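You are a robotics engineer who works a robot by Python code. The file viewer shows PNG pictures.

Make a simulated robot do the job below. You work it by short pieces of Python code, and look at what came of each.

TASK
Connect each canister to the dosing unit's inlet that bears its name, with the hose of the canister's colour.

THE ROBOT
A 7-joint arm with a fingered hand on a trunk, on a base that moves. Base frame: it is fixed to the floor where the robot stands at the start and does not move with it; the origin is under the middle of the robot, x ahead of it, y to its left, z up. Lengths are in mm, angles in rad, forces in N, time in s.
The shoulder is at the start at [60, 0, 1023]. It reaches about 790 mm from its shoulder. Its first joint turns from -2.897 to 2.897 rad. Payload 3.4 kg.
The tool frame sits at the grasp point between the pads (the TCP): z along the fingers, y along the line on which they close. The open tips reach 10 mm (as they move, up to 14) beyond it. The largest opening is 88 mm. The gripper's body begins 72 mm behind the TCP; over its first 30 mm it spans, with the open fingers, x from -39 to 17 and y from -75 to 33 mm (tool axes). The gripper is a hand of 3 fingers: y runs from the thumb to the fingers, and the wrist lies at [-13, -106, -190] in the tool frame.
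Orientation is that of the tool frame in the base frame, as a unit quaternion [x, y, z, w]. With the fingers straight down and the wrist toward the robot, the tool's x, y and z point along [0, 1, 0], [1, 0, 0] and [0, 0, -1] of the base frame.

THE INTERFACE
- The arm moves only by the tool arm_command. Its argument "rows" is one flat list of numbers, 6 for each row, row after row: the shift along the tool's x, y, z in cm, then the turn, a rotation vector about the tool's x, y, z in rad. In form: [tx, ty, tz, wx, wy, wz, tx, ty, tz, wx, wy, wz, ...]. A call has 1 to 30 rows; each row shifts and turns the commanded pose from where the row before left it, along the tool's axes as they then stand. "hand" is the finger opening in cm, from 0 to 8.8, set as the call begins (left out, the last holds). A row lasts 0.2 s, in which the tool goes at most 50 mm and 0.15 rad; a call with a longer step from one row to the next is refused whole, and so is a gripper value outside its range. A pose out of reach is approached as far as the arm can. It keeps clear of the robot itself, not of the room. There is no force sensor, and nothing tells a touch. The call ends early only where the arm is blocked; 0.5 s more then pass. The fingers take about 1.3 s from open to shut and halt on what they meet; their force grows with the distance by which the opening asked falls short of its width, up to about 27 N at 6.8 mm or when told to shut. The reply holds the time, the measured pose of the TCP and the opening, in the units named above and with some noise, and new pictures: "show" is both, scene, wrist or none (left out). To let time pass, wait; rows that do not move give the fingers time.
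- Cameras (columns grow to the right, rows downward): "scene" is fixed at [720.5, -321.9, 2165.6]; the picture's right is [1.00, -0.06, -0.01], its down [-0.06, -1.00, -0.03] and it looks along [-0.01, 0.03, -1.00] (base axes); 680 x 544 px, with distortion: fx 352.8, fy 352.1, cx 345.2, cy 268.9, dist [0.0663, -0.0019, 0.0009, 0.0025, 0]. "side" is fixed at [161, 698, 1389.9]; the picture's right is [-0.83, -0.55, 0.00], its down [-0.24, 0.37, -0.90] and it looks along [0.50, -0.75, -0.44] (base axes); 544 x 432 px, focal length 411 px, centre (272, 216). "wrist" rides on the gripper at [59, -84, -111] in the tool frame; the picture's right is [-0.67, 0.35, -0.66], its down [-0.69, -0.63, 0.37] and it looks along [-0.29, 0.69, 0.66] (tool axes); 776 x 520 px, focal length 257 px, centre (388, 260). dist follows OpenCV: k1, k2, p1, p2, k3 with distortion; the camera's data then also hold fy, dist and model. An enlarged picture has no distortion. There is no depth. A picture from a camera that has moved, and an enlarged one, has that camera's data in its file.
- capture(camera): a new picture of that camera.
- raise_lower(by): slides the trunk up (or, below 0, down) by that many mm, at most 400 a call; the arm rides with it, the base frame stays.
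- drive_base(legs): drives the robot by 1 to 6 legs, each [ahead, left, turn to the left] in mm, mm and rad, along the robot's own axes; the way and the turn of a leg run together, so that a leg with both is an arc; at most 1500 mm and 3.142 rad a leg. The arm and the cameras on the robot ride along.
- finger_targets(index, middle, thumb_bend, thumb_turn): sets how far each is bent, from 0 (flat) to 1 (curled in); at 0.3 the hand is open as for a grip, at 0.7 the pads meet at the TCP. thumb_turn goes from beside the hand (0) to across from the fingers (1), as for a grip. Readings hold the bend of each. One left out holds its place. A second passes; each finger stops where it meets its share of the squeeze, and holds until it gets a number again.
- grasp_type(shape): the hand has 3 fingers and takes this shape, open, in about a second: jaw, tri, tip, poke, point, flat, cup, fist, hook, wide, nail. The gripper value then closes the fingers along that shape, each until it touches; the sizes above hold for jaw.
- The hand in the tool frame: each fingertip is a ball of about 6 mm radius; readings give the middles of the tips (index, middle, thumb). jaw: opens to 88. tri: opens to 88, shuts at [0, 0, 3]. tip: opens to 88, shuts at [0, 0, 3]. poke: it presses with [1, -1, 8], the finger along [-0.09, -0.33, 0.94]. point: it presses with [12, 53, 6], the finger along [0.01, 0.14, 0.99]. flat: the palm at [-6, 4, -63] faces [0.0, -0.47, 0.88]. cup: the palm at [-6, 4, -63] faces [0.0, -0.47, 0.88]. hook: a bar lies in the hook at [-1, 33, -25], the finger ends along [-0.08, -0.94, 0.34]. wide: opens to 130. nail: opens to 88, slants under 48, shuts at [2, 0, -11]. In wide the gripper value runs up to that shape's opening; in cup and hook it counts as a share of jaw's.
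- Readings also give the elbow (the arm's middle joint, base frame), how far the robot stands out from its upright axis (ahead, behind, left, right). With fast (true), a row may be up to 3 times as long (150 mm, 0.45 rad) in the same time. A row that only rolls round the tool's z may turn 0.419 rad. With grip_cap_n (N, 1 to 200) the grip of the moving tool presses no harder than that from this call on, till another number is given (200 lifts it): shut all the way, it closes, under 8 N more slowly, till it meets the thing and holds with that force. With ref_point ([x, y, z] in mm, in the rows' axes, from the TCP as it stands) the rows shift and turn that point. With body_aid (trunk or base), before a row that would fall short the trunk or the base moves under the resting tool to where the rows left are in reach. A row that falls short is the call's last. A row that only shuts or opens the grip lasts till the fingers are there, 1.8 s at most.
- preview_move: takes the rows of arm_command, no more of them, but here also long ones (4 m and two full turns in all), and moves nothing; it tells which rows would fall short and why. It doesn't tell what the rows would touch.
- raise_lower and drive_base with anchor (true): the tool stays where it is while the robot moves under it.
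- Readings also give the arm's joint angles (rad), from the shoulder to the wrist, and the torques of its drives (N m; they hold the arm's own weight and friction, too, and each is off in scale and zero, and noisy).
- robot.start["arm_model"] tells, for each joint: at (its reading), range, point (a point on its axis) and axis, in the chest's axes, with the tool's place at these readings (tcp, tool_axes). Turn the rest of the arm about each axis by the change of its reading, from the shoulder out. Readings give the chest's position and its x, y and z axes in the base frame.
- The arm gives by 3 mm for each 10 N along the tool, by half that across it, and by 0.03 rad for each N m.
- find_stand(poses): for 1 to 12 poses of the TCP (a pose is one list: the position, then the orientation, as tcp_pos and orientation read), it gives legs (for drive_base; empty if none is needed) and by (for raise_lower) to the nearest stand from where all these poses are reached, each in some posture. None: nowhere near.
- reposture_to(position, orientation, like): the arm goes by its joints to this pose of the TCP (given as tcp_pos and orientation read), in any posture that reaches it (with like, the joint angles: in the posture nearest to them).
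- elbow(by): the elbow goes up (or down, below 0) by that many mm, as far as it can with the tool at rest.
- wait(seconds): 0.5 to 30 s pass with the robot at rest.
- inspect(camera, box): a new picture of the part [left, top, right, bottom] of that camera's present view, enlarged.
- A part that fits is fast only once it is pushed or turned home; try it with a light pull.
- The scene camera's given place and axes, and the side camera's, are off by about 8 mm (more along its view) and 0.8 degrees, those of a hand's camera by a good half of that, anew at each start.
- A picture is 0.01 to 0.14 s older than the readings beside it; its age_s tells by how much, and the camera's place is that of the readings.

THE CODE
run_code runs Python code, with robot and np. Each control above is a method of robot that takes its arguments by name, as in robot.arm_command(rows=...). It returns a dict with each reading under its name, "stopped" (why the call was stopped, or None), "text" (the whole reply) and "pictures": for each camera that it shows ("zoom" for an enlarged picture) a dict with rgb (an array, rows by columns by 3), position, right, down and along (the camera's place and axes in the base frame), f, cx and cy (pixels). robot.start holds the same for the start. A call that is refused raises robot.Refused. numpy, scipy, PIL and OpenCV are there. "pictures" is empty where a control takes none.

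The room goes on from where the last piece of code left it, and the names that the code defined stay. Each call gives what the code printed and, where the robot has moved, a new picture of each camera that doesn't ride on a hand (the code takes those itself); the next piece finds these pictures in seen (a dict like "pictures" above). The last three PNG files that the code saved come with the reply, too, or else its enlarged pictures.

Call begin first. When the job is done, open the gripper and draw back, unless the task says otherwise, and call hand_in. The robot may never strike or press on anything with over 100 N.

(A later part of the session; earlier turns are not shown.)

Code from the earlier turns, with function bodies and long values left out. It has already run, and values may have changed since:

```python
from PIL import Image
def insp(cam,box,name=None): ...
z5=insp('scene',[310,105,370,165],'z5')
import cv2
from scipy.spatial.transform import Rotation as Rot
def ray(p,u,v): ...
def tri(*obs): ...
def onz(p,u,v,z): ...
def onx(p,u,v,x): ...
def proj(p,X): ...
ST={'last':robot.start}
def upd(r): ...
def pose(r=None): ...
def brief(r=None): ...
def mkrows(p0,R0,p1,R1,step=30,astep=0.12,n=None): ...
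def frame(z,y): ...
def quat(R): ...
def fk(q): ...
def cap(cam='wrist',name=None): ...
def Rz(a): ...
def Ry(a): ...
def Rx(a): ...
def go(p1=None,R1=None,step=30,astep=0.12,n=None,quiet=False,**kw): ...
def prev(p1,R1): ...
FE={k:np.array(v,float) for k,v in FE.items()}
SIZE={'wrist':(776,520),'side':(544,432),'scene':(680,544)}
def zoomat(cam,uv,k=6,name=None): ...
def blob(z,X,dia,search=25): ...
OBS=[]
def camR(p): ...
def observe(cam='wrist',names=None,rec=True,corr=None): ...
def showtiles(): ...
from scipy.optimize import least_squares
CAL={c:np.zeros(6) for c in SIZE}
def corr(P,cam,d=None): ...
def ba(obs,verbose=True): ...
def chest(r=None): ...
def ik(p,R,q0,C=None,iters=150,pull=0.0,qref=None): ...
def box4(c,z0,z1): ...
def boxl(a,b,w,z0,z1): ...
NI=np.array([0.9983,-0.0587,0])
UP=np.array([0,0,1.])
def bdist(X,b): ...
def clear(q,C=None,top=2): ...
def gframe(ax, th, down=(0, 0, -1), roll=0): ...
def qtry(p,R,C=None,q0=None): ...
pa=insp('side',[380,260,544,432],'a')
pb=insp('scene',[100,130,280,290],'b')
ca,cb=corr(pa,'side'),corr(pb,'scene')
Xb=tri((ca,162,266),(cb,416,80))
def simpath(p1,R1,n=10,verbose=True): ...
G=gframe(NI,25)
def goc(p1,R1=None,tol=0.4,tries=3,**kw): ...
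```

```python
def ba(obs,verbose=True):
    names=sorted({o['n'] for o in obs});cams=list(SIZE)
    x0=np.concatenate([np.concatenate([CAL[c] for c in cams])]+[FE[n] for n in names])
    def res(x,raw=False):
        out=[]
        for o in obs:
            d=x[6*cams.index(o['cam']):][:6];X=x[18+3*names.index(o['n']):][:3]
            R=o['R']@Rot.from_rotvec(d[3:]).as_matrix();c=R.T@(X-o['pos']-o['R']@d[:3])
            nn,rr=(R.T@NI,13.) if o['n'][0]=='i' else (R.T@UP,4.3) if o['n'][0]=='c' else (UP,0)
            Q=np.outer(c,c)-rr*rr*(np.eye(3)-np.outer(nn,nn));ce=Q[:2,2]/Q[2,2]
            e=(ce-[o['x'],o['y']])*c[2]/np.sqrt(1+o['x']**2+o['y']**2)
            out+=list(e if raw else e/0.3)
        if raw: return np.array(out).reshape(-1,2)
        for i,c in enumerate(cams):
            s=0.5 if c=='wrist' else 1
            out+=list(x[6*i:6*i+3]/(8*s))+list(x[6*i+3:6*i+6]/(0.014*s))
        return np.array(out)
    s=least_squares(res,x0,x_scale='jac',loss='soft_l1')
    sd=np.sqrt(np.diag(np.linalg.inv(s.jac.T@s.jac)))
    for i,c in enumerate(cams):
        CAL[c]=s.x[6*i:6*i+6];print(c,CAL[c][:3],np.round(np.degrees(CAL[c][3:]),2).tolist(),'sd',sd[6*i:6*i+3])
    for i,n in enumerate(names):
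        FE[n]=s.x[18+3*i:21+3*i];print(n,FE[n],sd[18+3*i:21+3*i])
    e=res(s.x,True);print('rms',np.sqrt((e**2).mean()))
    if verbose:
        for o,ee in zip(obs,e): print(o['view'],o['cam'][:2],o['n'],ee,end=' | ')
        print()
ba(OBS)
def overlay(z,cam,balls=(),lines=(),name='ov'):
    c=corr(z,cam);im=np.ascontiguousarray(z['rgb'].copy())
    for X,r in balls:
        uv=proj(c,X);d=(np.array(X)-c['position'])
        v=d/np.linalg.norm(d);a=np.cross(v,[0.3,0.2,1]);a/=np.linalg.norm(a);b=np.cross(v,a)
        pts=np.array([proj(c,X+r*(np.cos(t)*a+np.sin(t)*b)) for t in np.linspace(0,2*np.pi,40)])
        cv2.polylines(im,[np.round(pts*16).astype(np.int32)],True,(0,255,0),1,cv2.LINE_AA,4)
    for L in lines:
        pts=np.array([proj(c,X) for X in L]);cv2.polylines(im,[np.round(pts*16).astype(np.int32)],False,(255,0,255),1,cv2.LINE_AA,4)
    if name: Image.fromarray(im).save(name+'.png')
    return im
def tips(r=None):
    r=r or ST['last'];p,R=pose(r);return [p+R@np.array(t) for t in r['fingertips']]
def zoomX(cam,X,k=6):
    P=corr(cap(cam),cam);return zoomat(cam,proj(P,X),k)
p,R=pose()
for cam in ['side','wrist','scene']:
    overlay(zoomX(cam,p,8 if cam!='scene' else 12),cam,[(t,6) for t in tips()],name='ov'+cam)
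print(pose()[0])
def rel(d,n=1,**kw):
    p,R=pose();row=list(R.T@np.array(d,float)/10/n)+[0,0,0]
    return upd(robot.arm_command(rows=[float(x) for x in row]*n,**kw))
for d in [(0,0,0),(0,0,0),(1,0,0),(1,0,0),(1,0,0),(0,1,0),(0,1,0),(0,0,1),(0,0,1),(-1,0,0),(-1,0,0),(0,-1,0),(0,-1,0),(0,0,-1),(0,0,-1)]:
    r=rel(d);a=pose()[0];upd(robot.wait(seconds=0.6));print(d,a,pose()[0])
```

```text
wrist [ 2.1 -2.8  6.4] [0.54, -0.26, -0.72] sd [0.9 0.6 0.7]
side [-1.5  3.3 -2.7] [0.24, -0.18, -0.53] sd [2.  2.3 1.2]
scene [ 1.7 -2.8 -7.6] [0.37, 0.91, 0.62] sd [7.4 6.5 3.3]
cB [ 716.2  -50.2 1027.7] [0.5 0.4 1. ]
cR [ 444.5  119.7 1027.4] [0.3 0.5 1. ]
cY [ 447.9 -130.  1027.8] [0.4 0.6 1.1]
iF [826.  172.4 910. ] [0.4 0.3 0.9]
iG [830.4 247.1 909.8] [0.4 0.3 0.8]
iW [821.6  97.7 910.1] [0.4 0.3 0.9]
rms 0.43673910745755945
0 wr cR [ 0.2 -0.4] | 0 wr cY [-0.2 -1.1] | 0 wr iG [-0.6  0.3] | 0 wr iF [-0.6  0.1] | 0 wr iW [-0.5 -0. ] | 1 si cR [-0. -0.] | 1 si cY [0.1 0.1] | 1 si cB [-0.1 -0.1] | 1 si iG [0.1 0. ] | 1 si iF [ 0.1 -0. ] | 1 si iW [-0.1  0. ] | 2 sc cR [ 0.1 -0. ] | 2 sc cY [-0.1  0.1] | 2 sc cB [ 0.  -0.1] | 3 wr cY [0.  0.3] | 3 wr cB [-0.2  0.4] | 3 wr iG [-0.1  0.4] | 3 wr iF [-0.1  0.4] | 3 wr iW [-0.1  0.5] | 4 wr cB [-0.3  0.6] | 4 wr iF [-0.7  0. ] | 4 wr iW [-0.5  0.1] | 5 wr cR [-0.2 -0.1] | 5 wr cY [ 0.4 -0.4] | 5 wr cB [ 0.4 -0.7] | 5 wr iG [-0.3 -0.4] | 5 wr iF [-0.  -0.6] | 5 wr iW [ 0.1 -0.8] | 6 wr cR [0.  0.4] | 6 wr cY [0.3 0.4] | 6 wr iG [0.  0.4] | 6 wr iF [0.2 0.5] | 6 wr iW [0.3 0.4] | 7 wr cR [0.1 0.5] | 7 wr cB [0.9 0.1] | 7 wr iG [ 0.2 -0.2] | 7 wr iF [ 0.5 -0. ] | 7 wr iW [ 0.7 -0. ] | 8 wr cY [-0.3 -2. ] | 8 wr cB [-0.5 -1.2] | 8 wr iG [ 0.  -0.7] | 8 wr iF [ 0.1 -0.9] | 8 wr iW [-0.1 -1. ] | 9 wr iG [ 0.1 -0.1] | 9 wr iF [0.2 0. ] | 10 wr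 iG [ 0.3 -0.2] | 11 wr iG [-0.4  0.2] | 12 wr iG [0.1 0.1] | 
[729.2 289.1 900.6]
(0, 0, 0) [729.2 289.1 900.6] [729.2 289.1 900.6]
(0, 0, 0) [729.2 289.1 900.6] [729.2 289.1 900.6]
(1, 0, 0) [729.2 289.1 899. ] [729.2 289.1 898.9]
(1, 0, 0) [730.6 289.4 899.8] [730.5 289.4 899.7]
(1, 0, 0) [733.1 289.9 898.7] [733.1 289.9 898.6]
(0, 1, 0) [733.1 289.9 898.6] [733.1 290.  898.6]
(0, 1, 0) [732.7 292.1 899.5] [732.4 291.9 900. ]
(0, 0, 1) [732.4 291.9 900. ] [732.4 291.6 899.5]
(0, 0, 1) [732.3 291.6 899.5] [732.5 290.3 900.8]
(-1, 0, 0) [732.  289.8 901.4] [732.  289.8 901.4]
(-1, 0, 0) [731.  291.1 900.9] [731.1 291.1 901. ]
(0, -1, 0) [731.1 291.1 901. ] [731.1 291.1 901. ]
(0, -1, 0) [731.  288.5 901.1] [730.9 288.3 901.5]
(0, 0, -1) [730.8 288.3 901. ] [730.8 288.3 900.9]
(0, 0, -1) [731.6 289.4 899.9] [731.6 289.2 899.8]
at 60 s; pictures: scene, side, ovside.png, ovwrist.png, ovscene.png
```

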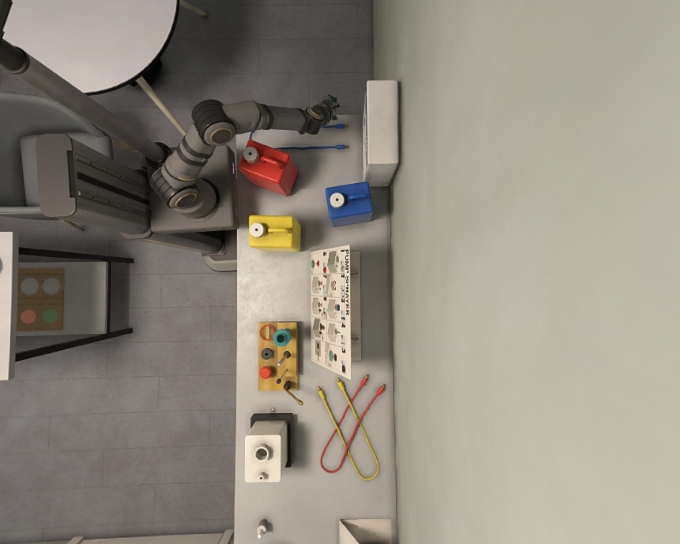

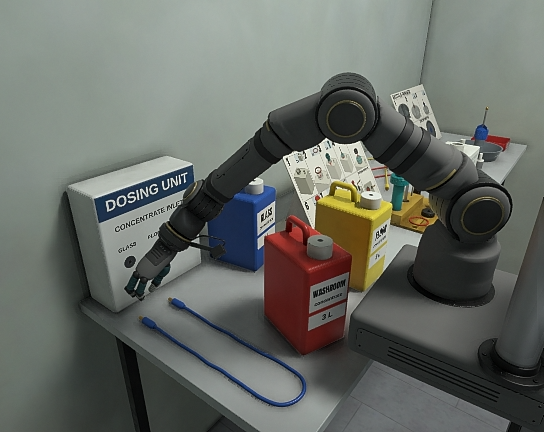

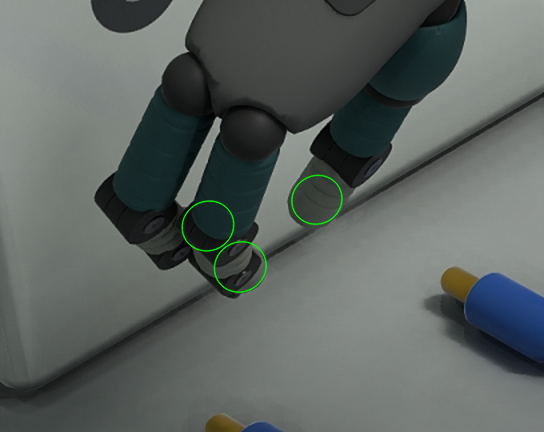

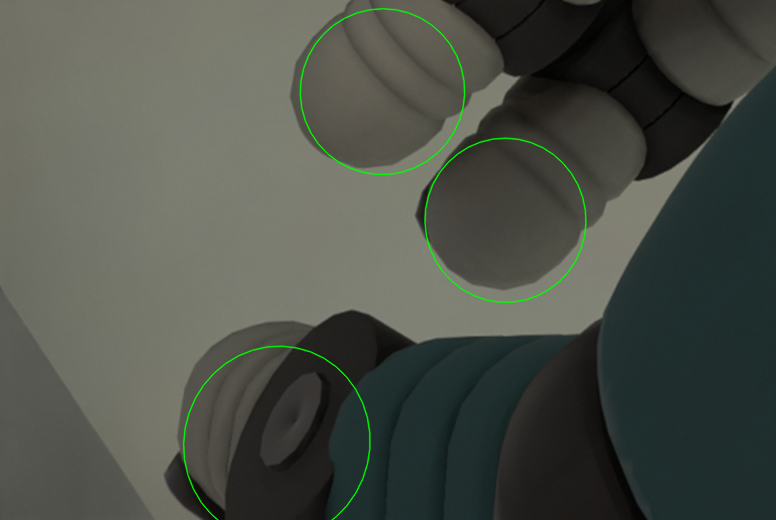

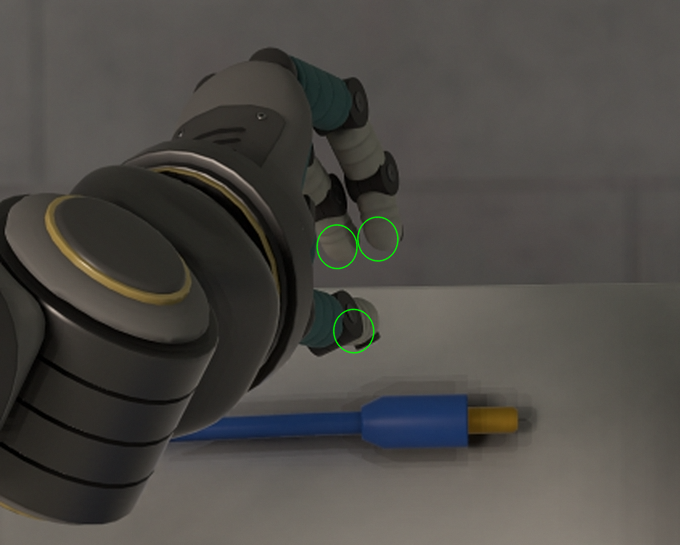

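```python
PD=dict(rp=4.0,lp=16.0,rb=7.8,lb=43.0,rr=5.0,L=50.0)
def score(rgb,cls):
    f=cv2.GaussianBlur(rgb.astype(np.float32),(0,0),0.8)+6;r,g,b=f[...,0],f[...,1],f[...,2];s=r+g+b
    if cls=='brass': return np.minimum((r-b)/s*4,(g-b)/s*7)
    if cls=='B': return np.minimum((b-r)/s*4,(b-g)/s*7)
    if cls=='R': return (r-g)/s*3.5
    if cls=='Y': return (g-b)/s*4
def perp(a):
    u=np.cross(a,[0.13,0.21,0.97] if abs(a[2])<0.8 else [1,0.1,0.1]);u/=np.linalg.norm(u);return u,np.cross(a,u)
def silh(c,tip,a,D):
    # a: unit axis pointing to the pin tip. returns list of (point3d, normal3d, part)
    out=[]
    for part,r,ss in [('pin',D['rp'],np.linspace(2.5,D['lp']-1,8)),('body',D['rb'],np.linspace(D['lp']+1.5,D['lb']-1.5,12))]:
        v=tip-c['position'];w=v-a*(v@a);d=np.linalg.norm(w);w/=d;t=np.cross(a,w);k=r/d
        for sg in (1,-1):
            n=-w*k+sg*t*np.sqrt(1-k*k)
            for s in ss: out.append((tip-a*s+n*r,n,part))
    v=tip-c['position'];v/=np.linalg.norm(v);sg=1 if v@a>0 else -1
    for th in np.radians(np.linspace(-60,60,7)):
        e=sg*(w*np.cos(th))+t*np.sin(th)
        out.append((tip-a*0.3+e*(D['rp']-0.4),('rim',np.cross(a,e)),'pin'))
    for th in np.radians([-70,-58,-46,46,58,70]):
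        e=sg*(w*np.cos(th))+t*np.sin(th)
        out.append((tip-a*D['lp']+e*D['rb'],('rim',np.cross(a,e)),'body'))
    return out
from scipy.ndimage import map_coordinates
def fitplug(views,tip,a,col,fitdims=False,rng=(3,1.5,0.8,0.6),prior=(3,0.15),verbose=True,parts=('pin','body')):
    # views: corrected camera dicts (with rgb) in the frame in which tip,a are given
    tip=np.array(tip,float);a=np.array(a,float)/np.linalg.norm(a);tip0,a0=tip.copy(),a.copy();D=dict(PD)
    SC=[{'pin':score(c['rgb'],'brass'),'body':score(c['rgb'],col)} for c in views]
    u,v=perp(a0);x=np.zeros(8)
    def unpack(x):
        aa=a0+u*x[3]+v*x[4];D2=dict(PD)
        if fitdims: D2['rp']+=x[5];D2['rb']+=x[6];D2['lp']+=x[7]
        return tip0+x[:3],aa/np.linalg.norm(aa),D2
    for R_ in rng:
        tip,a,D=unpack(x);M=[]
        for vi,c in enumerate(views):
            px=c['f']/((tip-c['position'])@c['along']);h,w=c['rgb'].shape[:2]
            for k,(X,n,part) in enumerate(silh(c,tip,a,D)):
                if part not in parts: continue
                uv=proj(c,X)
                if isinstance(n,tuple):
                    tt=proj(c,X+n[1]*.1)-uv;nn=np.array([tt[1],-tt[0]])
                    if nn@(proj(c,X+a*.1)-uv)<0: nn=-nn
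                else:
                    tt=proj(c,X+a*.1)-uv;nn=np.array([tt[1],-tt[0]])
                    if nn@(proj(c,X+n*.1)-uv)<0: nn=-nn
                nn/=np.linalg.norm(nn);m=max(3,0.5*px);s=np.arange(-R_*px-m,R_*px+m,0.5);P=uv+np.outer(s,nn)
                if P.min()<0 or P[:,0].max()>w-1 or P[:,1].max()>h-1: continue
                f=map_coordinates(SC[vi][part],[P[:,1],P[:,0]],order=1);j=int(2*m)
                g=np.array([f[i-j:i].mean()-f[i+1:i+1+j].mean() for i in range(j,len(s)-j)])
                if len(g)<3: continue
                i=g.argmax()
                if g[i]<0.3 or i==0 or i==len(g)-1 or f[i+j+1:i+2*j+1].mean()>0.55: continue
                M.append((vi,k,P[i+j],nn,px))
        def res(x):
            tp,aa,D2=unpack(x);Sx=[silh(c,tp,aa,D2) for c in views]
            r=[((proj(views[vi],Sx[vi][k][0])-e)@nn)/px/0.2 for vi,k,e,nn,px in M]
            return np.array(r+list(x[:3]/prior[0])+list(x[3:5]/prior[1])+list(x[5:]/1.0))
        s=least_squares(res,x,loss='cauchy' if R_<1 else 'soft_l1');x=s.x
    tip,a,D=unpack(x);r=res(x)[:len(M)]*0.2
    if verbose:
        sd=np.sqrt(np.diag(np.linalg.inv(s.jac.T@s.jac)))
        print('tip',tip,'axis',np.round(a,3).tolist(),'n',[sum(m[0]==i for m in M) for i in range(len(views))],'med',np.round(np.median(np.abs(r)),2) if len(M) else None,'sd',np.round(sd[:3],2).tolist(),{k:round(float(v),2) for k,v in D.items()} if fitdims else '')
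    return tip,a,M
def drawplug(views,tip,a,M=(),name='fit',extra=None,size=420,span=75):
    tiles=[];u,v=perp(a)
    for vi,c in enumerate(views):
        px=c['f']/((tip-c['position'])@c['along']);ce=proj(c,tip-a*15);k=size/(span*px)
        A=np.array([[k,0,size/2-k*ce[0]],[0,k,size/2-k*ce[1]]]);im=cv2.warpAffine(c['rgb'],A,(size,size),flags=cv2.INTER_CUBIC)
        T=lambda uv:np.round((A@np.r_[uv,1])*16).astype(np.int32)
        for s,r in [(0,PD['rp']),(PD['lp'],PD['rb']),(PD['lb'],PD['rb']),(PD['L'],PD['rr'])]:
            for t in np.linspace(0,2*np.pi,28): cv2.circle(im,tuple(int(i) for i in T(proj(c,tip-a*s+r*(u*np.cos(t)+v*np.sin(t))))),10,(0,255,0),-1,cv2.LINE_AA,4)
        for m in M:
            if m[0]==vi: cv2.circle(im,tuple(int(i) for i in T(m[2])),20,(255,0,255),-1,cv2.LINE_AA,4)
        for X in (extra or []): cv2.circle(im,tuple(int(i) for i in T(proj(c,X))),14,(0,255,255),-1,cv2.LINE_AA,4)
        tiles.append(im)
    while len(tiles)%3 and len(tiles)>3: tiles.append(np.zeros_like(tiles[0]))
    im=np.vstack([np.hstack(tiles[i:i+3]) for i in range(0,len(tiles),3)])
    Image.fromarray(im).save(name+'.png')
def look(cam,X,span=110):
    P=corr(cap(cam),cam);d=(np.array(X)-P['position'])@P['along'];uv=proj(P,X)
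    k=max(1,min(10,SIZE[cam][1]/(span*P['f']/d)))
    return corr(zoomat(cam,uv,k),cam)
Vn=[look(c,[751,204,809]) for c in ['wrist','side','scene']]
tn,an,M=fitplug(Vn,[776,203,809],NI,'B',fitdims=True);drawplug(Vn,tn,an,M,'fn')
Vf=[look(c,[755,284,809]) for c in ['wrist','side']]+[corr(z5,'scene')]
tf,af,M=fitplug(Vf,[780.5,283,809],NI,'B',fitdims=True);drawplug(Vf,tf,af,M,'ff')
```

```text
tip [776.8 203.2 810.2] axis [0.999, -0.043, -0.023] n [29, 8, 52] med 0.08 sd [0.14, 0.07, 0.19] {'rp': 3.69, 'lp': 16.17, 'rb': 7.61, 'lb': 43.0, 'rr': 5.0, 'L': 50.0}
tip [781.1 283.  809.9] axis [0.999, -0.046, 0.012] n [32, 27, 16] med 0.08 sd [0.1, 0.08, 0.14] {'rp': 3.27, 'lp': 16.18, 'rb': 7.74, 'lb': 43.0, 'rr': 5.0, 'L': 50.0}
at 60 s; pictures: fn.png, ff.png
```

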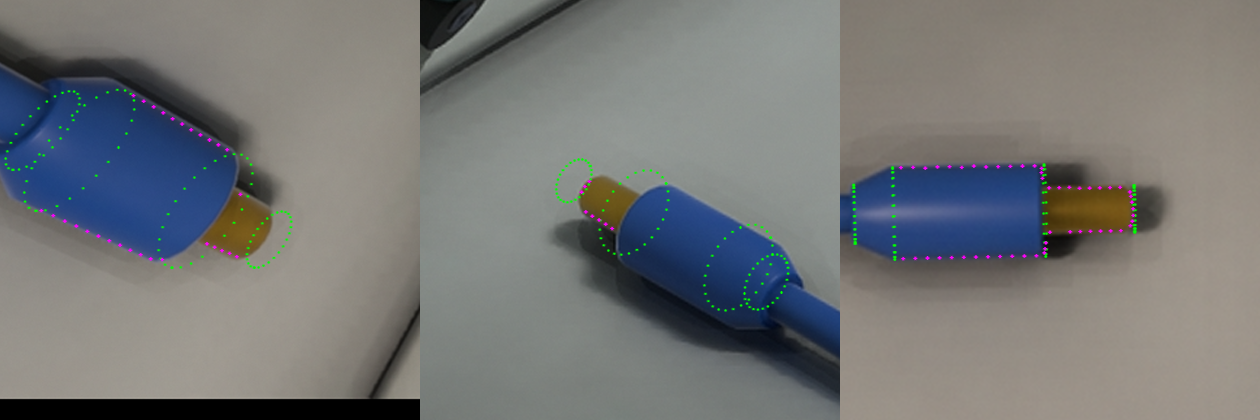

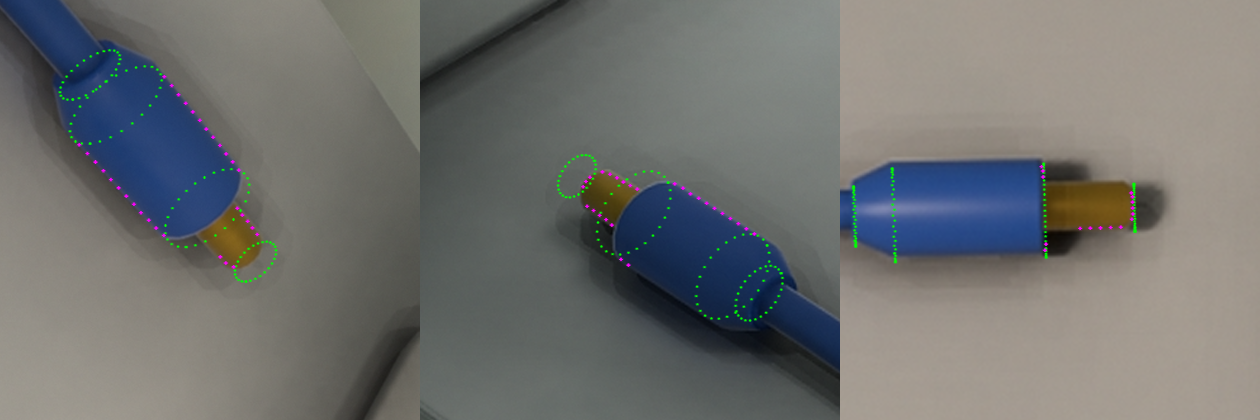

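```python
PD.update(rp=3.72,rb=7.7,lp=16.0)
def uncorr(c,cam):
    d=CAL[cam];R=camR(c)@Rot.from_rotvec(d[3:]).as_matrix().T
    return c['position']-R@d[:3],R
def addobs(c,cam,n,X):
    pos,R=uncorr(c,cam);v=camR(c).T@(X-c['position'])
    OBS.append(dict(cam=cam,n=n,pos=pos,R=R,x=v[0]/v[2],y=v[1]/v[2],view=99))
for n,V,t0 in [('pN',Vn,tn),('pF',Vf,tf)]:
    res_=[]
    for c,cam in zip(V,['wrist','side','scene']):
        t,a,M=fitplug([c],t0-(3*NI if cam!='scene' else 0),NI,'B',rng=(4,3,1.5,0.8,0.6),prior=(2,0.03))
        addobs(c,cam,n,t-16*a);drawplug([c],t,a,M,'tmp',size=320);res_.append(np.array(Image.open('tmp.png')))
    FE[n]=t0-16*NI;Image.fromarray(np.hstack(res_)).save(n+'.png')
ba(OBS)
```

```text
tip [780.  202.3 808.9] axis [0.998, -0.059, 0.001] n [31] med 0.04 sd [1.04, 0.13, 1.06] 
tip [776.6 203.9 810.2] axis [0.999, -0.045, -0.006] n [25] med 0.08 sd [1.66, 1.34, 1.55] 
tip [776.6 203.6 809.2] axis [0.998, -0.057, 0.018] n [53] med 0.02 sd [0.17, 0.93, 2.43] 
tip [778.1 282.7 810.1] axis [0.999, -0.044, -0.017] n [34] med 0.04 sd [2.0, 0.5, 1.09] 
tip [780.8 283.8 810.2] axis [0.999, -0.043, -0.007] n [23] med 0.09 sd [1.83, 1.24, 1.7] 
tip [781.  284.  808.8] axis [0.998, -0.061, 0.016] n [50] med 0.13 sd [0.18, 1.14, 2.57] 
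wrist [ 2.2 -2.8  6.5] [0.54, -0.26, -0.72] sd [0.9 0.6 0.7]
side [-1.2  4.  -2.6] [0.28, -0.2, -0.55] sd [2.  2.2 1.2]
scene [ 1.1 -3.3 -7.6] [0.35, 0.95, 0.6] sd [4.1 3.6 2.8]
cB [ 716.1  -50.1 1027.8] [0.5 0.4 1. ]
cR [ 444.5  119.6 1027.3] [0.3 0.4 1. ]
cY [ 447.9 -130.1 1027.8] [0.4 0.5 1.1]
iF [825.9 172.4 910. ] [0.4 0.3 0.9]
iG [830.4 247.1 909.8] [0.4 0.3 0.8]
iW [821.5  97.6 910.2] [0.4 0.3 0.9]
pF [764.7 284.4 809.7] [0.8 0.5 1.3]
pN [760.8 204.1 810.2] [0.8 0.6 1.1]
rms 0.45762485626271465
0 wr cR [ 0.1 -0.3] | 0 wr cY [-0.1 -1. ] | 0 wr iG [-0.6  0.3] | 0 wr iF [-0.6  0.1] | 0 wr iW [-0.5 -0. ] | 1 si cR [-0.1 -0.1] | 1 si cY [0.1 0.1] | 1 si cB [-0. -0.] | 1 si iG [ 0. -0.] | 1 si iF [ 0. -0.] | 1 si iW [-0.1  0. ] | 2 sc cR [ 0.1 -0. ] | 2 sc cY [-0.1  0.1] | 2 sc cB [ 0. -0.] | 3 wr cY [0.1 0.2] | 3 wr cB [-0.2  0.4] | 3 wr iG [-0.1  0.4] | 3 wr iF [-0.1  0.4] | 3 wr iW [-0.1  0.5] | 4 wr cB [-0.3  0.6] | 4 wr iF [-0.7  0. ] | 4 wr iW [-0.5  0.1] | 5 wr cR [-0.2 -0.1] | 5 wr cY [ 0.4 -0.4] | 5 wr cB [ 0.4 -0.8] | 5 wr iG [-0.3 -0.4] | 5 wr iF [-0.  -0.6] | 5 wr iW [ 0.1 -0.8] | 6 wr cR [-0.   0.4] | 6 wr cY [0.3 0.4] | 6 wr iG [0.  0.4] | 6 wr iF [0.2 0.5] | 6 wr iW [0.3 0.4] | 7 wr cR [0.1 0.6] | 7 wr cB [1.  0.1] | 7 wr iG [ 0.2 -0.2] | 7 wr iF [ 0.5 -0. ] | 7 wr iW [ 0.7 -0. ] | 8 wr cY [-0.2 -2. ] | 8 wr cB [-0.5 -1.2] | 8 wr iG [ 0.  -0.7] | 8 wr iF [ 0.  -0.9] | 8 wr iW [-0.1 -1. ] | 9 wr iG [ 0.1 -0.1] | 9 wr iF [0.2 0. ] | 10 wr iG [ 0.3 -0.2] | 11 wr iG [-0.5  0.2] | 12 wr iG [0.1 0.1] | 99 wr pN [-0.8 -1. ] | 99 si pN [ 0.1 -0.3] | 99 sc pN [ 0.2 -0.1] | 99 wr pF [1.4 0.5] | 99 si pF [0.  0.4] | 99 sc pF [-0.2  0.1] |
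at 60 s; pictures: pN.png, tmp.png, pF.png
```

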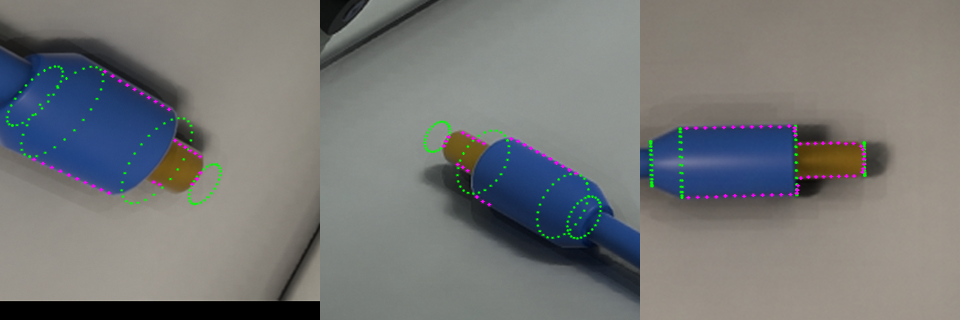

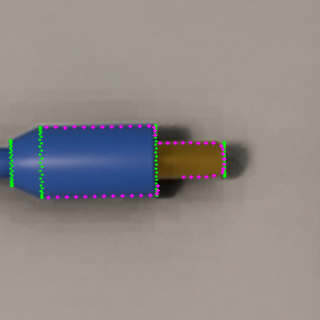

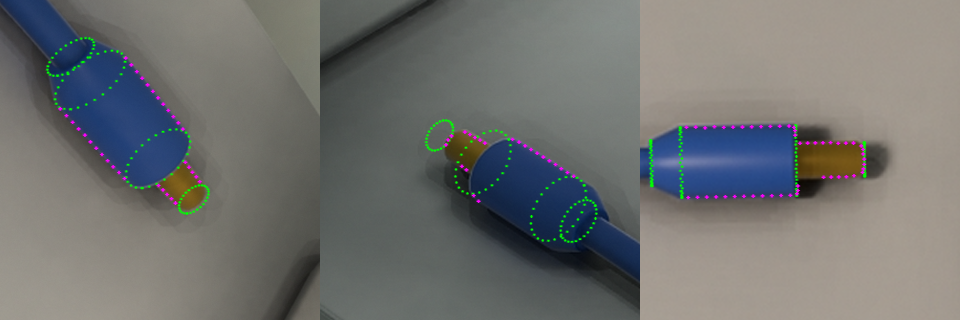

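```python
def silh(c,tip,a,D):
    out=[]
    v=tip-c['position'];w=v-a*(v@a);d=np.linalg.norm(w);w/=d;t=np.cross(a,w)
    for part,r,ss in [('pin',D['rp'],np.linspace(2.0,D['lp']-1,8)),('body',D['rb'],np.linspace(D['lp']+1.5,D['lb']-1.5,12))]:
        k=r/d
        for sg in (1,-1):
            n=-w*k+sg*t*np.sqrt(1-k*k)
            for s in ss: out.append((tip-a*s+n*r,n,part))
    sg=-1 if v@a>0 else 1
    for th in np.radians(np.linspace(-60,60,7)):
        e=sg*(w*np.cos(th))+t*np.sin(th)
        out.append((tip-a*0.4+e*(D['rp']-0.4),('rim',np.cross(a,e)),'pin'))
    for th in np.radians([-70,-58,-46,-34,34,46,58,70]):
        e=sg*(w*np.cos(th))+t*np.sin(th)
        out.append((tip-a*D['lp']+e*D['rb'],('rim',np.cross(a,e)),'body'))
    return out
OBS[:]=[o for o in OBS if o['view']!=99]
Vn=[look(c,[751,204,809]) for c in ['wrist','side','scene']]
Vf=[look(c,[755,284,809]) for c in ['wrist','side']]+[corr(z5,'scene')]
rows_=[]
for n,V,t0 in [('pN',Vn,tn),('pF',Vf,tf)]:
    res_=[]
    for c,cam in zip(V,['wrist','side','scene']):
        t,a,M=fitplug([c],t0-(3*NI if cam!='scene' else 0),NI,'B',rng=(4,3,1.5,0.8,0.6),prior=(2,0.03))
        addobs(c,cam,n,t-16*a);drawplug([c],t,a,M,'tmp',size=320);res_.append(np.array(Image.open('tmp.png')))
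    rows_.append(np.hstack(res_))
Image.fromarray(np.vstack(rows_)).save('tmp.png')
ba(OBS)
```

```text
tip [774.3 202.9 809. ] axis [0.998, -0.054, -0.014] n [47] med 0.06 sd [0.53, 0.11, 0.62] 
tip [772.3 202.8 809. ] axis [0.998, -0.061, -0.015] n [36] med 0.05 sd [1.93, 1.56, 1.81] 
tip [776.5 203.4 809.9] axis [0.999, -0.05, -0.0] n [55] med 0.02 sd [0.16, 0.72, 1.87] 
tip [778.  282.9 809.8] axis [0.999, -0.045, -0.015] n [49] med 0.05 sd [0.6, 0.29, 0.67] 
tip [776.8 282.4 808.6] axis [0.998, -0.059, -0.015] n [36] med 0.07 sd [2.08, 1.4, 1.94] 
tip [781. 284. 809.] axis [0.998, -0.057, 0.007] n [52] med 0.09 sd [0.16, 1.04, 2.35] 
wrist [ 1.5 -3.1  6.1] [0.51, -0.19, -0.72] sd [0.8 0.6 0.7]
side [-2.1  3.  -2.9] [0.22, -0.15, -0.48] sd [2.  2.3 1.2]
scene [14.5 -6.3 -4.7] [0.23, 0.28, 0.57] sd [4.2 3.2 2.7]
cB [ 716.   -50.  1027.9] [0.5 0.4 1. ]
cR [ 444.5  120.  1027.5] [0.3 0.5 1. ]
cY [ 447.7 -129.6 1027.9] [0.4 0.5 1.1]
iF [826.  172.4 910.1] [0.4 0.3 0.9]
iG [830.5 247.1 909.8] [0.4 0.3 0.8]
iW [821.6  97.7 910.2] [0.4 0.3 0.9]
pF [761.8 283.5 809. ] [0.7 0.4 1. ]
pN [757.4 203.6 809. ] [0.7 0.4 1. ]
rms 0.4290369998813396
0 wr cR [ 0.2 -0.6] | 0 wr cY [-0.2 -1.3] | 0 wr iG [-0.8  0.4] | 0 wr iF [-0.7  0.1] | 0 wr iW [-0.7 -0.1] | 1 si cR [0.1 0. ] | 1 si cY [ 0.1 -0. ] | 1 si cB [-0.1 -0.1] | 1 si iG [0.3 0.3] | 1 si iF [0.2 0.1] | 1 si iW [-0.   0.1] | 2 sc cR [ 0.3 -0.1] | 2 sc cY [-0.2  0.2] | 2 sc cB [ 0.  -0.1] | 3 wr cY [0.  0.2] | 3 wr cB [-0.2  0.4] | 3 wr iG [-0.1  0.4] | 3 wr iF [-0.1  0.4] | 3 wr iW [-0.   0.4] | 4 wr cB [-0.2  0.7] | 4 wr iF [-0.6  0. ] | 4 wr iW [-0.4  0.1] | 5 wr cR [-0.1 -0. ] | 5 wr cY [ 0.2 -0.4] | 5 wr cB [ 0.4 -0.6] | 5 wr iG [-0.2 -0.4] | 5 wr iF [ 0.  -0.6] | 5 wr iW [ 0.2 -0.8] | 6 wr cR [0.1 0.3] | 6 wr cY [0.1 0.3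] | 6 wr iG [0.  0.5] | 6 wr iF [0.2 0.4] | 6 wr iW [0.2 0.3] | 7 wr cR [0.1 0.5] | 7 wr cB [0.8 0.2] | 7 wr iG [ 0.2 -0.2] | 7 wr iF [ 0.4 -0.1] | 7 wr iW [ 0.6 -0.1] | 8 wr cY [-0.3 -2. ] | 8 wr cB [-0.6 -1.2] | 8 wr iG [ 0.  -0.6] | 8 wr iF [ 0.  -0.9] | 8 wr iW [-0.1 -1.1] | 9 wr iG [0.2 0. ] | 9 wr iF [0.5 0.1] | 10 wr iG [ 0.5 -0.1] | 11 wr iG [-0.2  0.2] | 12 wr iG [0.3 0.1] | 99 wr pN [-0.2 -0.1] | 99 si pN [-0.2 -0.1] | 99 sc pN [-0.  0.] | 99 wr pF [-0.3 -0.1] | 99 si pF [-0.3 -0.2] | 99 sc pF [-0. -0.] |
at 60 s; pictures: tmp.png
```

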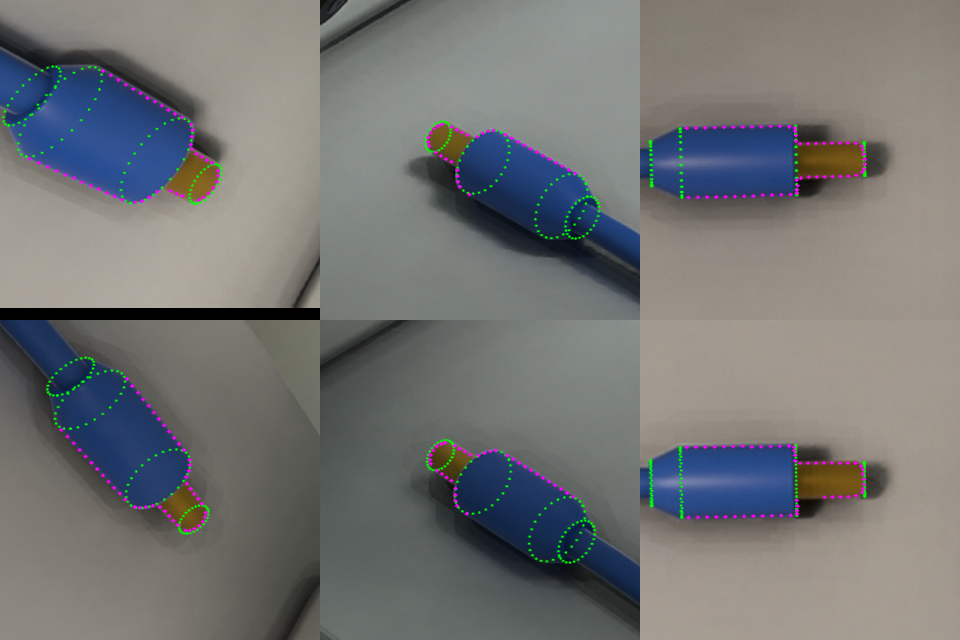

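```python
ZT=801.3
TI=np.array([[5.3,13.7,3.6],[-8.5,13.7,3.4],[0.1,-13.7,3.3]])
def grasp_pose(front,ax,th=25,roll=3,s=18,gap=0.3,zt=None):
    R=gframe(ax,th,roll=roll);c=np.array(front)-np.array(ax)/np.linalg.norm(ax)*s
    p=c-R@np.array([0,0,3.4]);low=min((p+R@t)[2] for t in TI)
    p[2]+=((zt or ZT)+6+gap)-low
    return p,R
axF=np.array([0.9985,-0.055,0])
pg,Rg=grasp_pose(FE['pF'],axF);print(pg,[pg+Rg@t for t in TI])
simpath(pg,Rg)
upd(robot.arm_command(rows=[0]*6,hand=2.8));print(ST['last']['fingertips'],ST['last']['width'])
goc(pg+[0,0,22],Rg,step=20)
print(tips())
V=[look(c,pg+[5,0,8]) for c in ['wrist','side','scene']]
t,a,M=fitplug(V,FE['pF']+16*axF,axF,'B');drawplug(V,t,a,M,'fit',extra=tips(),span=100)
```

```text
[742.4 284.4 812.4] [array([739.9, 298.6, 807.6]), array([752.3, 297.6, 813.6]), array([742.9, 270.9, 808.6])]
sim q [-0.46, 1.08, -0.12, 1.39, 1.69, 0.52, -2.71] worst (12, 'table', 'h(10, 32, -15)', np.float64(1.0)) end [(12, 'table', 'h(10, 32, -15)'), (28, 'red', 'fore'), (44, 'redH', 'fore')]
[[5.2, 19.9, 4.2], [-9.3, 19.7, 3.4], [-0.3, -19.7, 2.8]] 25.6
t 63.9 p [741.8 284.3 834.7] w 25.7 stop None q [-0.47, 1.01, -0.12, 1.42, 1.61, 0.51, -2.62] elb [450.2, 104.4, 1221.7]
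   err [-0.6 -0.1  0.3] [-0.36, 0.25, -0.25] [(34, 'table', 'h(10, 32, -15)'), (41, 'red', 'fore')]
[array([740. , 304.6, 829.6]), array([752.8, 303.3, 836.4]), array([742.1, 264.7, 831.4])]
tip [777.6 282.9 808.9] axis [0.999, -0.034, 0.013] n [21, 16, 36] med 0.17 sd [0.07, 0.12, 0.24]
at 64 s; pictures: scene, side, fit.png
```

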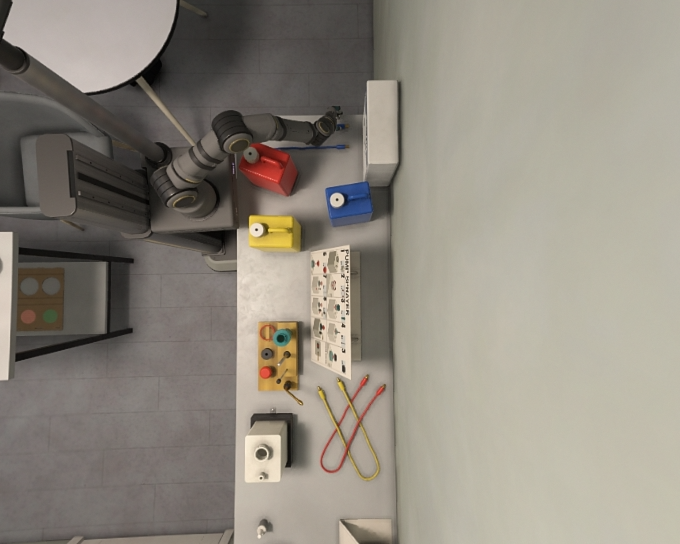

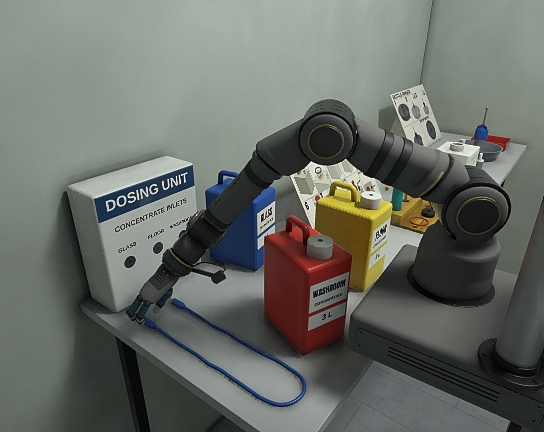

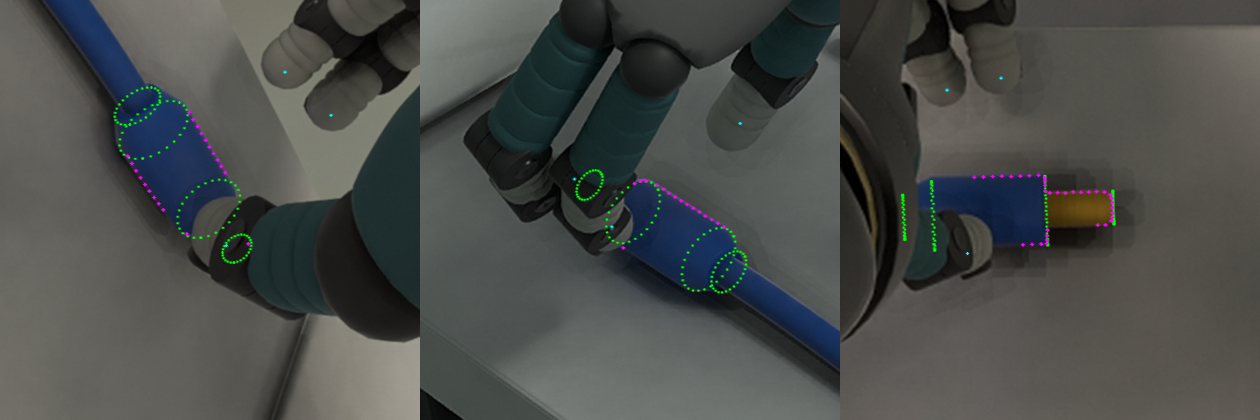

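```python
goc(pg+[0,-0.5,0],Rg,step=6,tries=2,tol=0.8)
print(tips())
r=upd(robot.arm_command(rows=[0]*6,hand=0,grip_cap_n=12));print(r['width'],r['fingertips'],r['bend']);brief()
upd(robot.wait(seconds=0.6));print(ST['last']['width'],ST['last']['fingertips'])
V=[look(c,pg+[5,0,0]) for c in ['wrist','side','scene']]
t,a,M=fitplug(V,FE['pF']+16*axF,axF,'B');drawplug(V,t,a,M,'fit',extra=tips(),span=90)
```

```text
t 66.2 p [741.5 283.8 812.6] w 25.7 stop None q [-0.46, 1.08, -0.12, 1.39, 1.69, 0.53, -2.71] elb [458.5, 108.1, 1204.6]
   err [-0.9 -0.1  0.2] [0.37, 0.22, 0.15] [(11, 'table', 'h(10, 32, -15)'), (26, 'red', 'fore')]
[array([739.6, 304.1, 807.8]), array([752.4, 302.9, 814.6]), array([741.9, 264.2, 809. ])]
8.0 [[4.8, 11.0, 4.4], [-8.8, 10.8, 2.7], [-0.8, -12.3, 2.9]] [0.64, 0.66, 0.66, 1.0]
t 67.4 p [742.4 283.5 810.9] w 8.0 stop None q [-0.46, 1.08, -0.12, 1.39, 1.69, 0.53, -2.71] elb [457.2, 105.6, 1205.0]
9.2 [[4.8, 11.0, 4.4], [-8.8, 10.8, 2.7], [0.4, -11.3, 2.5]]
tip [777.3 283.3 808.8] axis [1.0, -0.011, -0.002] n [5, 8, 36] med 0.03 sd [0.07, 0.1, 0.19]
at 68 s; pictures: scene, side, fit.png
```

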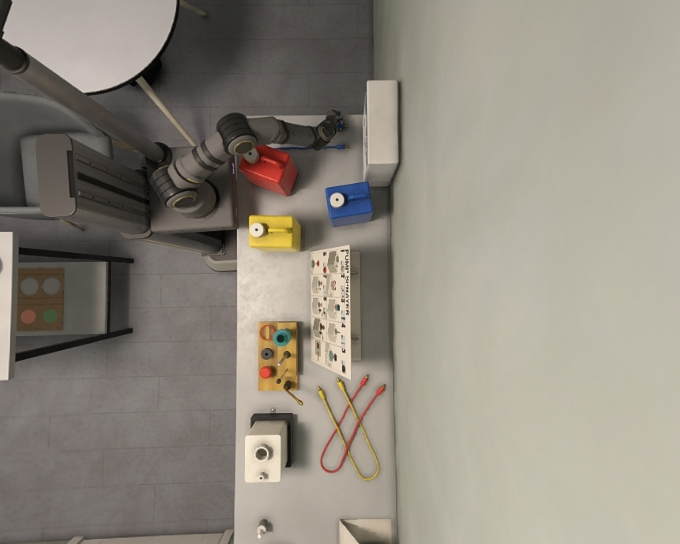

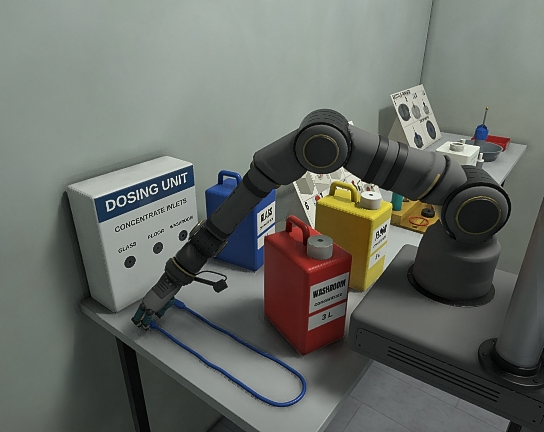

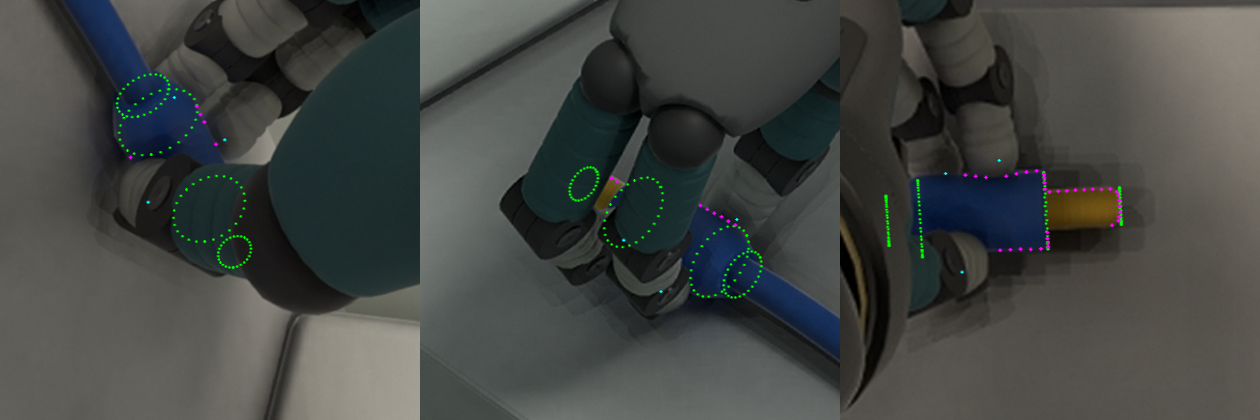

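```python
def totool(c,r=None):
    p,R=pose(r);q=dict(c);q['position']=R.T@(c['position']-p)
    for k in ['right','down','along']: q[k]=R.T@c[k]
    return q
IH={}
def setih(t,a):
    p,R=pose();IH['t']=R.T@(t-p);IH['a']=R.T@a
def plugw():
    p,R=pose();return p+R@IH['t'],R@IH['a']
def measure(col,cams=('wrist','side','scene'),name='fit',update=True,extra=None,**kw):
    upd(robot.wait(seconds=0.5))
    t0,a0=plugw();V=[look(c,t0-a0*18,span=100) for c in cams]
    t,a,M=fitplug(V,t0,a0,col,**kw);drawplug(V,t,a,M,name,extra=extra,span=90)
    p,R=pose();print('in hand',R.T@(t-p),np.round(R.T@a,3).tolist(),'w',ST['last']['width'],ST['last']['fingertips'])
    if update: setih(t,a)
    return t,a,V
setih(t,a);print(IH)
rel([0,0,32],n=4);brief()
measure('B',name='f1')
upd(robot.arm_command(rows=[0]*18,hand=0,grip_cap_n=22))
measure('B',name='f2');
```

```text
{'t': array([-30.7,   1.9,  16.6]), 'a': array([-0.9,  0. ,  0.4])}
t 69.2 p [739.3 285.9 843. ] w 8.3 stop None q [-0.48, 0.99, -0.14, 1.44, 1.62, 0.54, -2.63] elb [447.0, 106.4, 1228.7]
tip [775.8 282.8 841.8] axis [0.997, -0.045, 0.061] n [0, 5, 45] med 0.05 sd [0.09, 0.09, 0.19] 
in hand [-30.7   0.4  16.3] [-0.932, 0.011, 0.362] w 8.3 [[4.8, 11.0, 4.4], [-8.2, 10.2, 2.9], [0.1, -11.7, 1.7]]
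tip [773.9 280.6 835.6] axis [0.993, -0.111, -0.046] n [12, 16, 4] med 0.11 sd [0.11, 0.29, 0.36] 
in hand [-26.6  -2.2  21. ] [-0.889, -0.062, 0.454] w 6.8 [[4.0, 10.2, 4.3], [-8.2, 10.2, 2.9], [-1.1, -11.2, 1.0]]
at 72 s; pictures: scene, side, f1.png, f2.png
```

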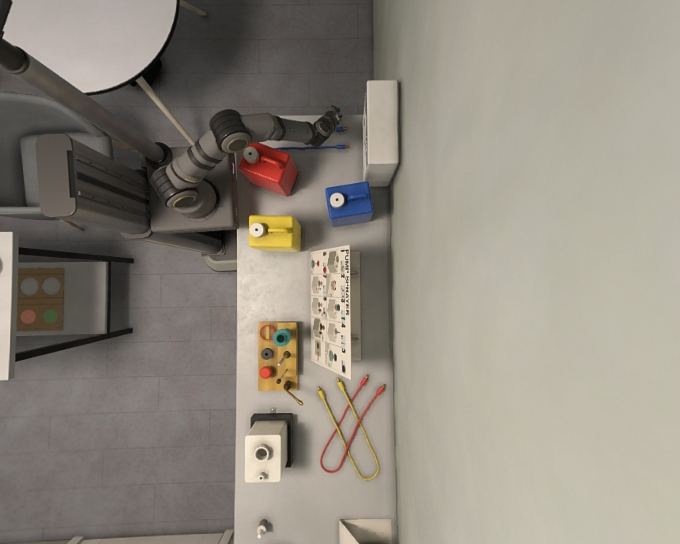

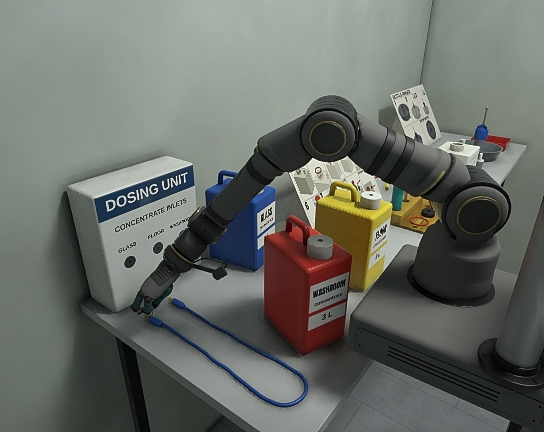

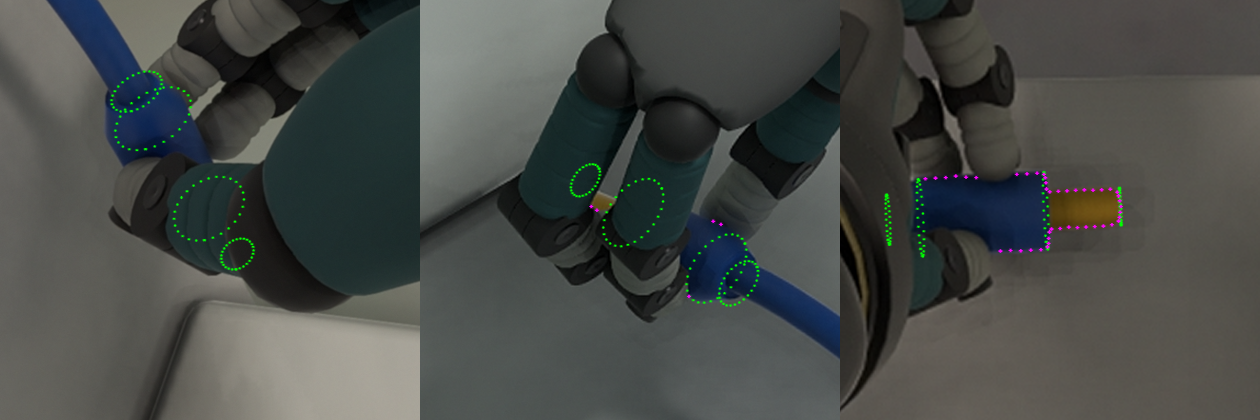

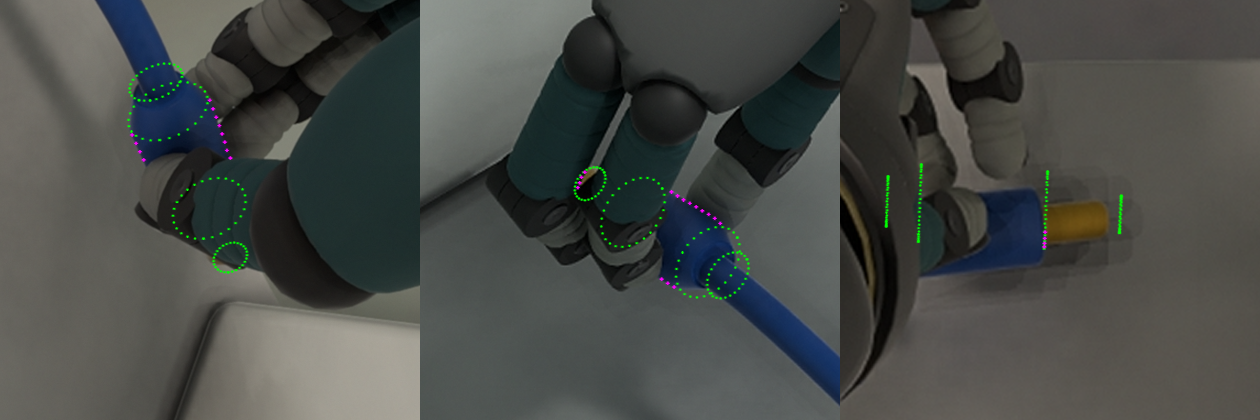

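```python
upd(robot.arm_command(rows=[0]*6,hand=2.8))
go([720,280,930],gframe(NI,45,roll=-20));
tiles=[]
for sh in ['jaw','tri','tip','nail']:
    r=upd(robot.grasp_type(shape=sh));print(sh,r['width'],r['fingertips'],r['bend'])
    for w in [4.0,2.6,1.2,0.0]:
        r=upd(robot.arm_command(rows=[0]*12,hand=w));print('  ',w,r['width'],r['fingertips'],r['bend'])
        if w==1.2:
            p,R=pose();row=[]
            for cam in ['scene','wrist','side']:
                z=look(cam,p+R@np.array([0,0,-15]),span=110);im=z['rgb'];h,w_=im.shape[:2]
                row.append(cv2.resize(im,(int(w_*330/h),330)))
            tiles.append(np.hstack(row))
Image.fromarray(np.vstack(tiles)).save('shapes.png')
```

```text
t 74.5 p [719.4 280.1 929.8] w 29.2 stop None q [-0.88, 0.69, -0.36, 1.7, 1.3, 0.12, -2.48] elb [366.2, 136.5, 1291.5]
   err [-0.6  0.1 -0.2] [-0.26, -0.19, -0.16]
jaw 81.3 [[4.6, 49.1, 1.9], [-8.9, 49.1, 3.2], [-0.2, -48.3, 2.3]] [0.31, 0.31, 0.33, 0.97]
   4.0 39.2 [[4.1, 25.3, 3.5], [-8.9, 25.9, 3.0], [-0.8, -27.5, 3.0]] [0.52, 0.52, 0.52, 1.0]
   2.6 25.6 [[5.4, 18.2, 2.9], [-8.2, 18.6, 3.1], [0.5, -18.5, 1.9]] [0.59, 0.58, 0.58, 1.0]
   1.2 11.2 [[4.9, 10.5, 3.6], [-8.9, 11.0, 3.2], [-0.2, -9.0, 1.7]] [0.67, 0.66, 0.66, 1.0]
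   0.0 0.1 [[5.7, 0.3, 2.2], [-10.4, 0.1, 0.7], [-1.7, 4.1, -1.1]] [0.72, 0.72, 0.73, 1.0]
tri 80.7 [[8.2, 46.4, 3.6], [-8.4, 48.6, 4.0], [0.1, -43.6, 2.6]] [0.34, 0.32, 0.34, 0.98]
   4.0 38.8 [[6.6, 24.5, 2.6], [-7.3, 25.0, 3.3], [0.1, -26.7, 1.9]] [0.52, 0.52, 0.52, 1.0]
   2.6 23.4 [[7.4, 18.6, 3.9], [-7.4, 18.2, 4.7], [0.0, -19.4, 3.7]] [0.58, 0.58, 0.59, 1.0]
   1.2 12.3 [[6.7, 11.4, 3.1], [-6.6, 12.1, 2.4], [0.3, -10.9, 2.5]] [0.66, 0.65, 0.65, 1.0]
   0.0 0.1 [[7.4, -2.5, 1.7], [-7.8, -4.5, -0.9], [1.8, 8.5, -2.7]] [0.72, 0.75, 0.75, 1.0]
tip 79.7 [[3.4, 44.1, 3.8], [-8.0, -5.5, -38.5], [-1.0, -44.2, 2.9]] [0.34, 0.93, 0.33, 0.99]
   4.0 38.8 [[-0.4, 25.6, 2.4], [-8.4, -3.4, -40.7], [0.3, -26.3, 2.2]] [0.52, 0.93, 0.53, 1.0]
   2.6 22.8 [[-0.1, 18.1, 3.8], [-6.9, -2.7, -40.0], [0.4, -19.8, 2.6]] [0.58, 0.93, 0.6, 1.0]
   1.2 11.0 [[-0.3, 11.4, 4.0], [-6.9, -2.7, -40.0], [0.8, -13.1, 2.6]] [0.64, 0.93, 0.64, 1.0]
   0.0 0.1 [[2.8, -6.4, 0.2], [-6.9, -3.3, -42.4], [-4.4, -0.6, -0.1]] [0.73, 0.95, 0.72, 1.0]
nail 80.0 [[-1.1, 43.8, 2.6], [-7.4, -2.7, -39.9], [-1.3, -45.3, 2.9]] [0.33, 0.93, 0.32, 0.98]
   4.0 41.0 [[0.4, 25.7, -10.8], [-8.0, -3.1, -39.3], [0.5, -25.7, -10.9]] [0.59, 0.93, 0.38, 1.0]
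   2.6 26.2 [[1.0, 19.1, -10.5], [-6.9, -3.2, -38.9], [0.9, -18.6, -11.3]] [0.7, 0.93, 0.5, 1.0]
   1.2 11.6 [[2.9, 12.2, -9.6], [-6.9, -3.2, -38.9], [1.7, -13.4, -11.1]] [0.73, 0.93, 0.5, 1.0]
   0.0 0.0 [[4.2, 2.6, -10.0], [-7.0, -2.9, -42.8], [2.0, -4.5, -12.6]] [0.76, 0.95, 0.55, 1.0]
at 100 s; pictures: scene, side, shapes.png
```

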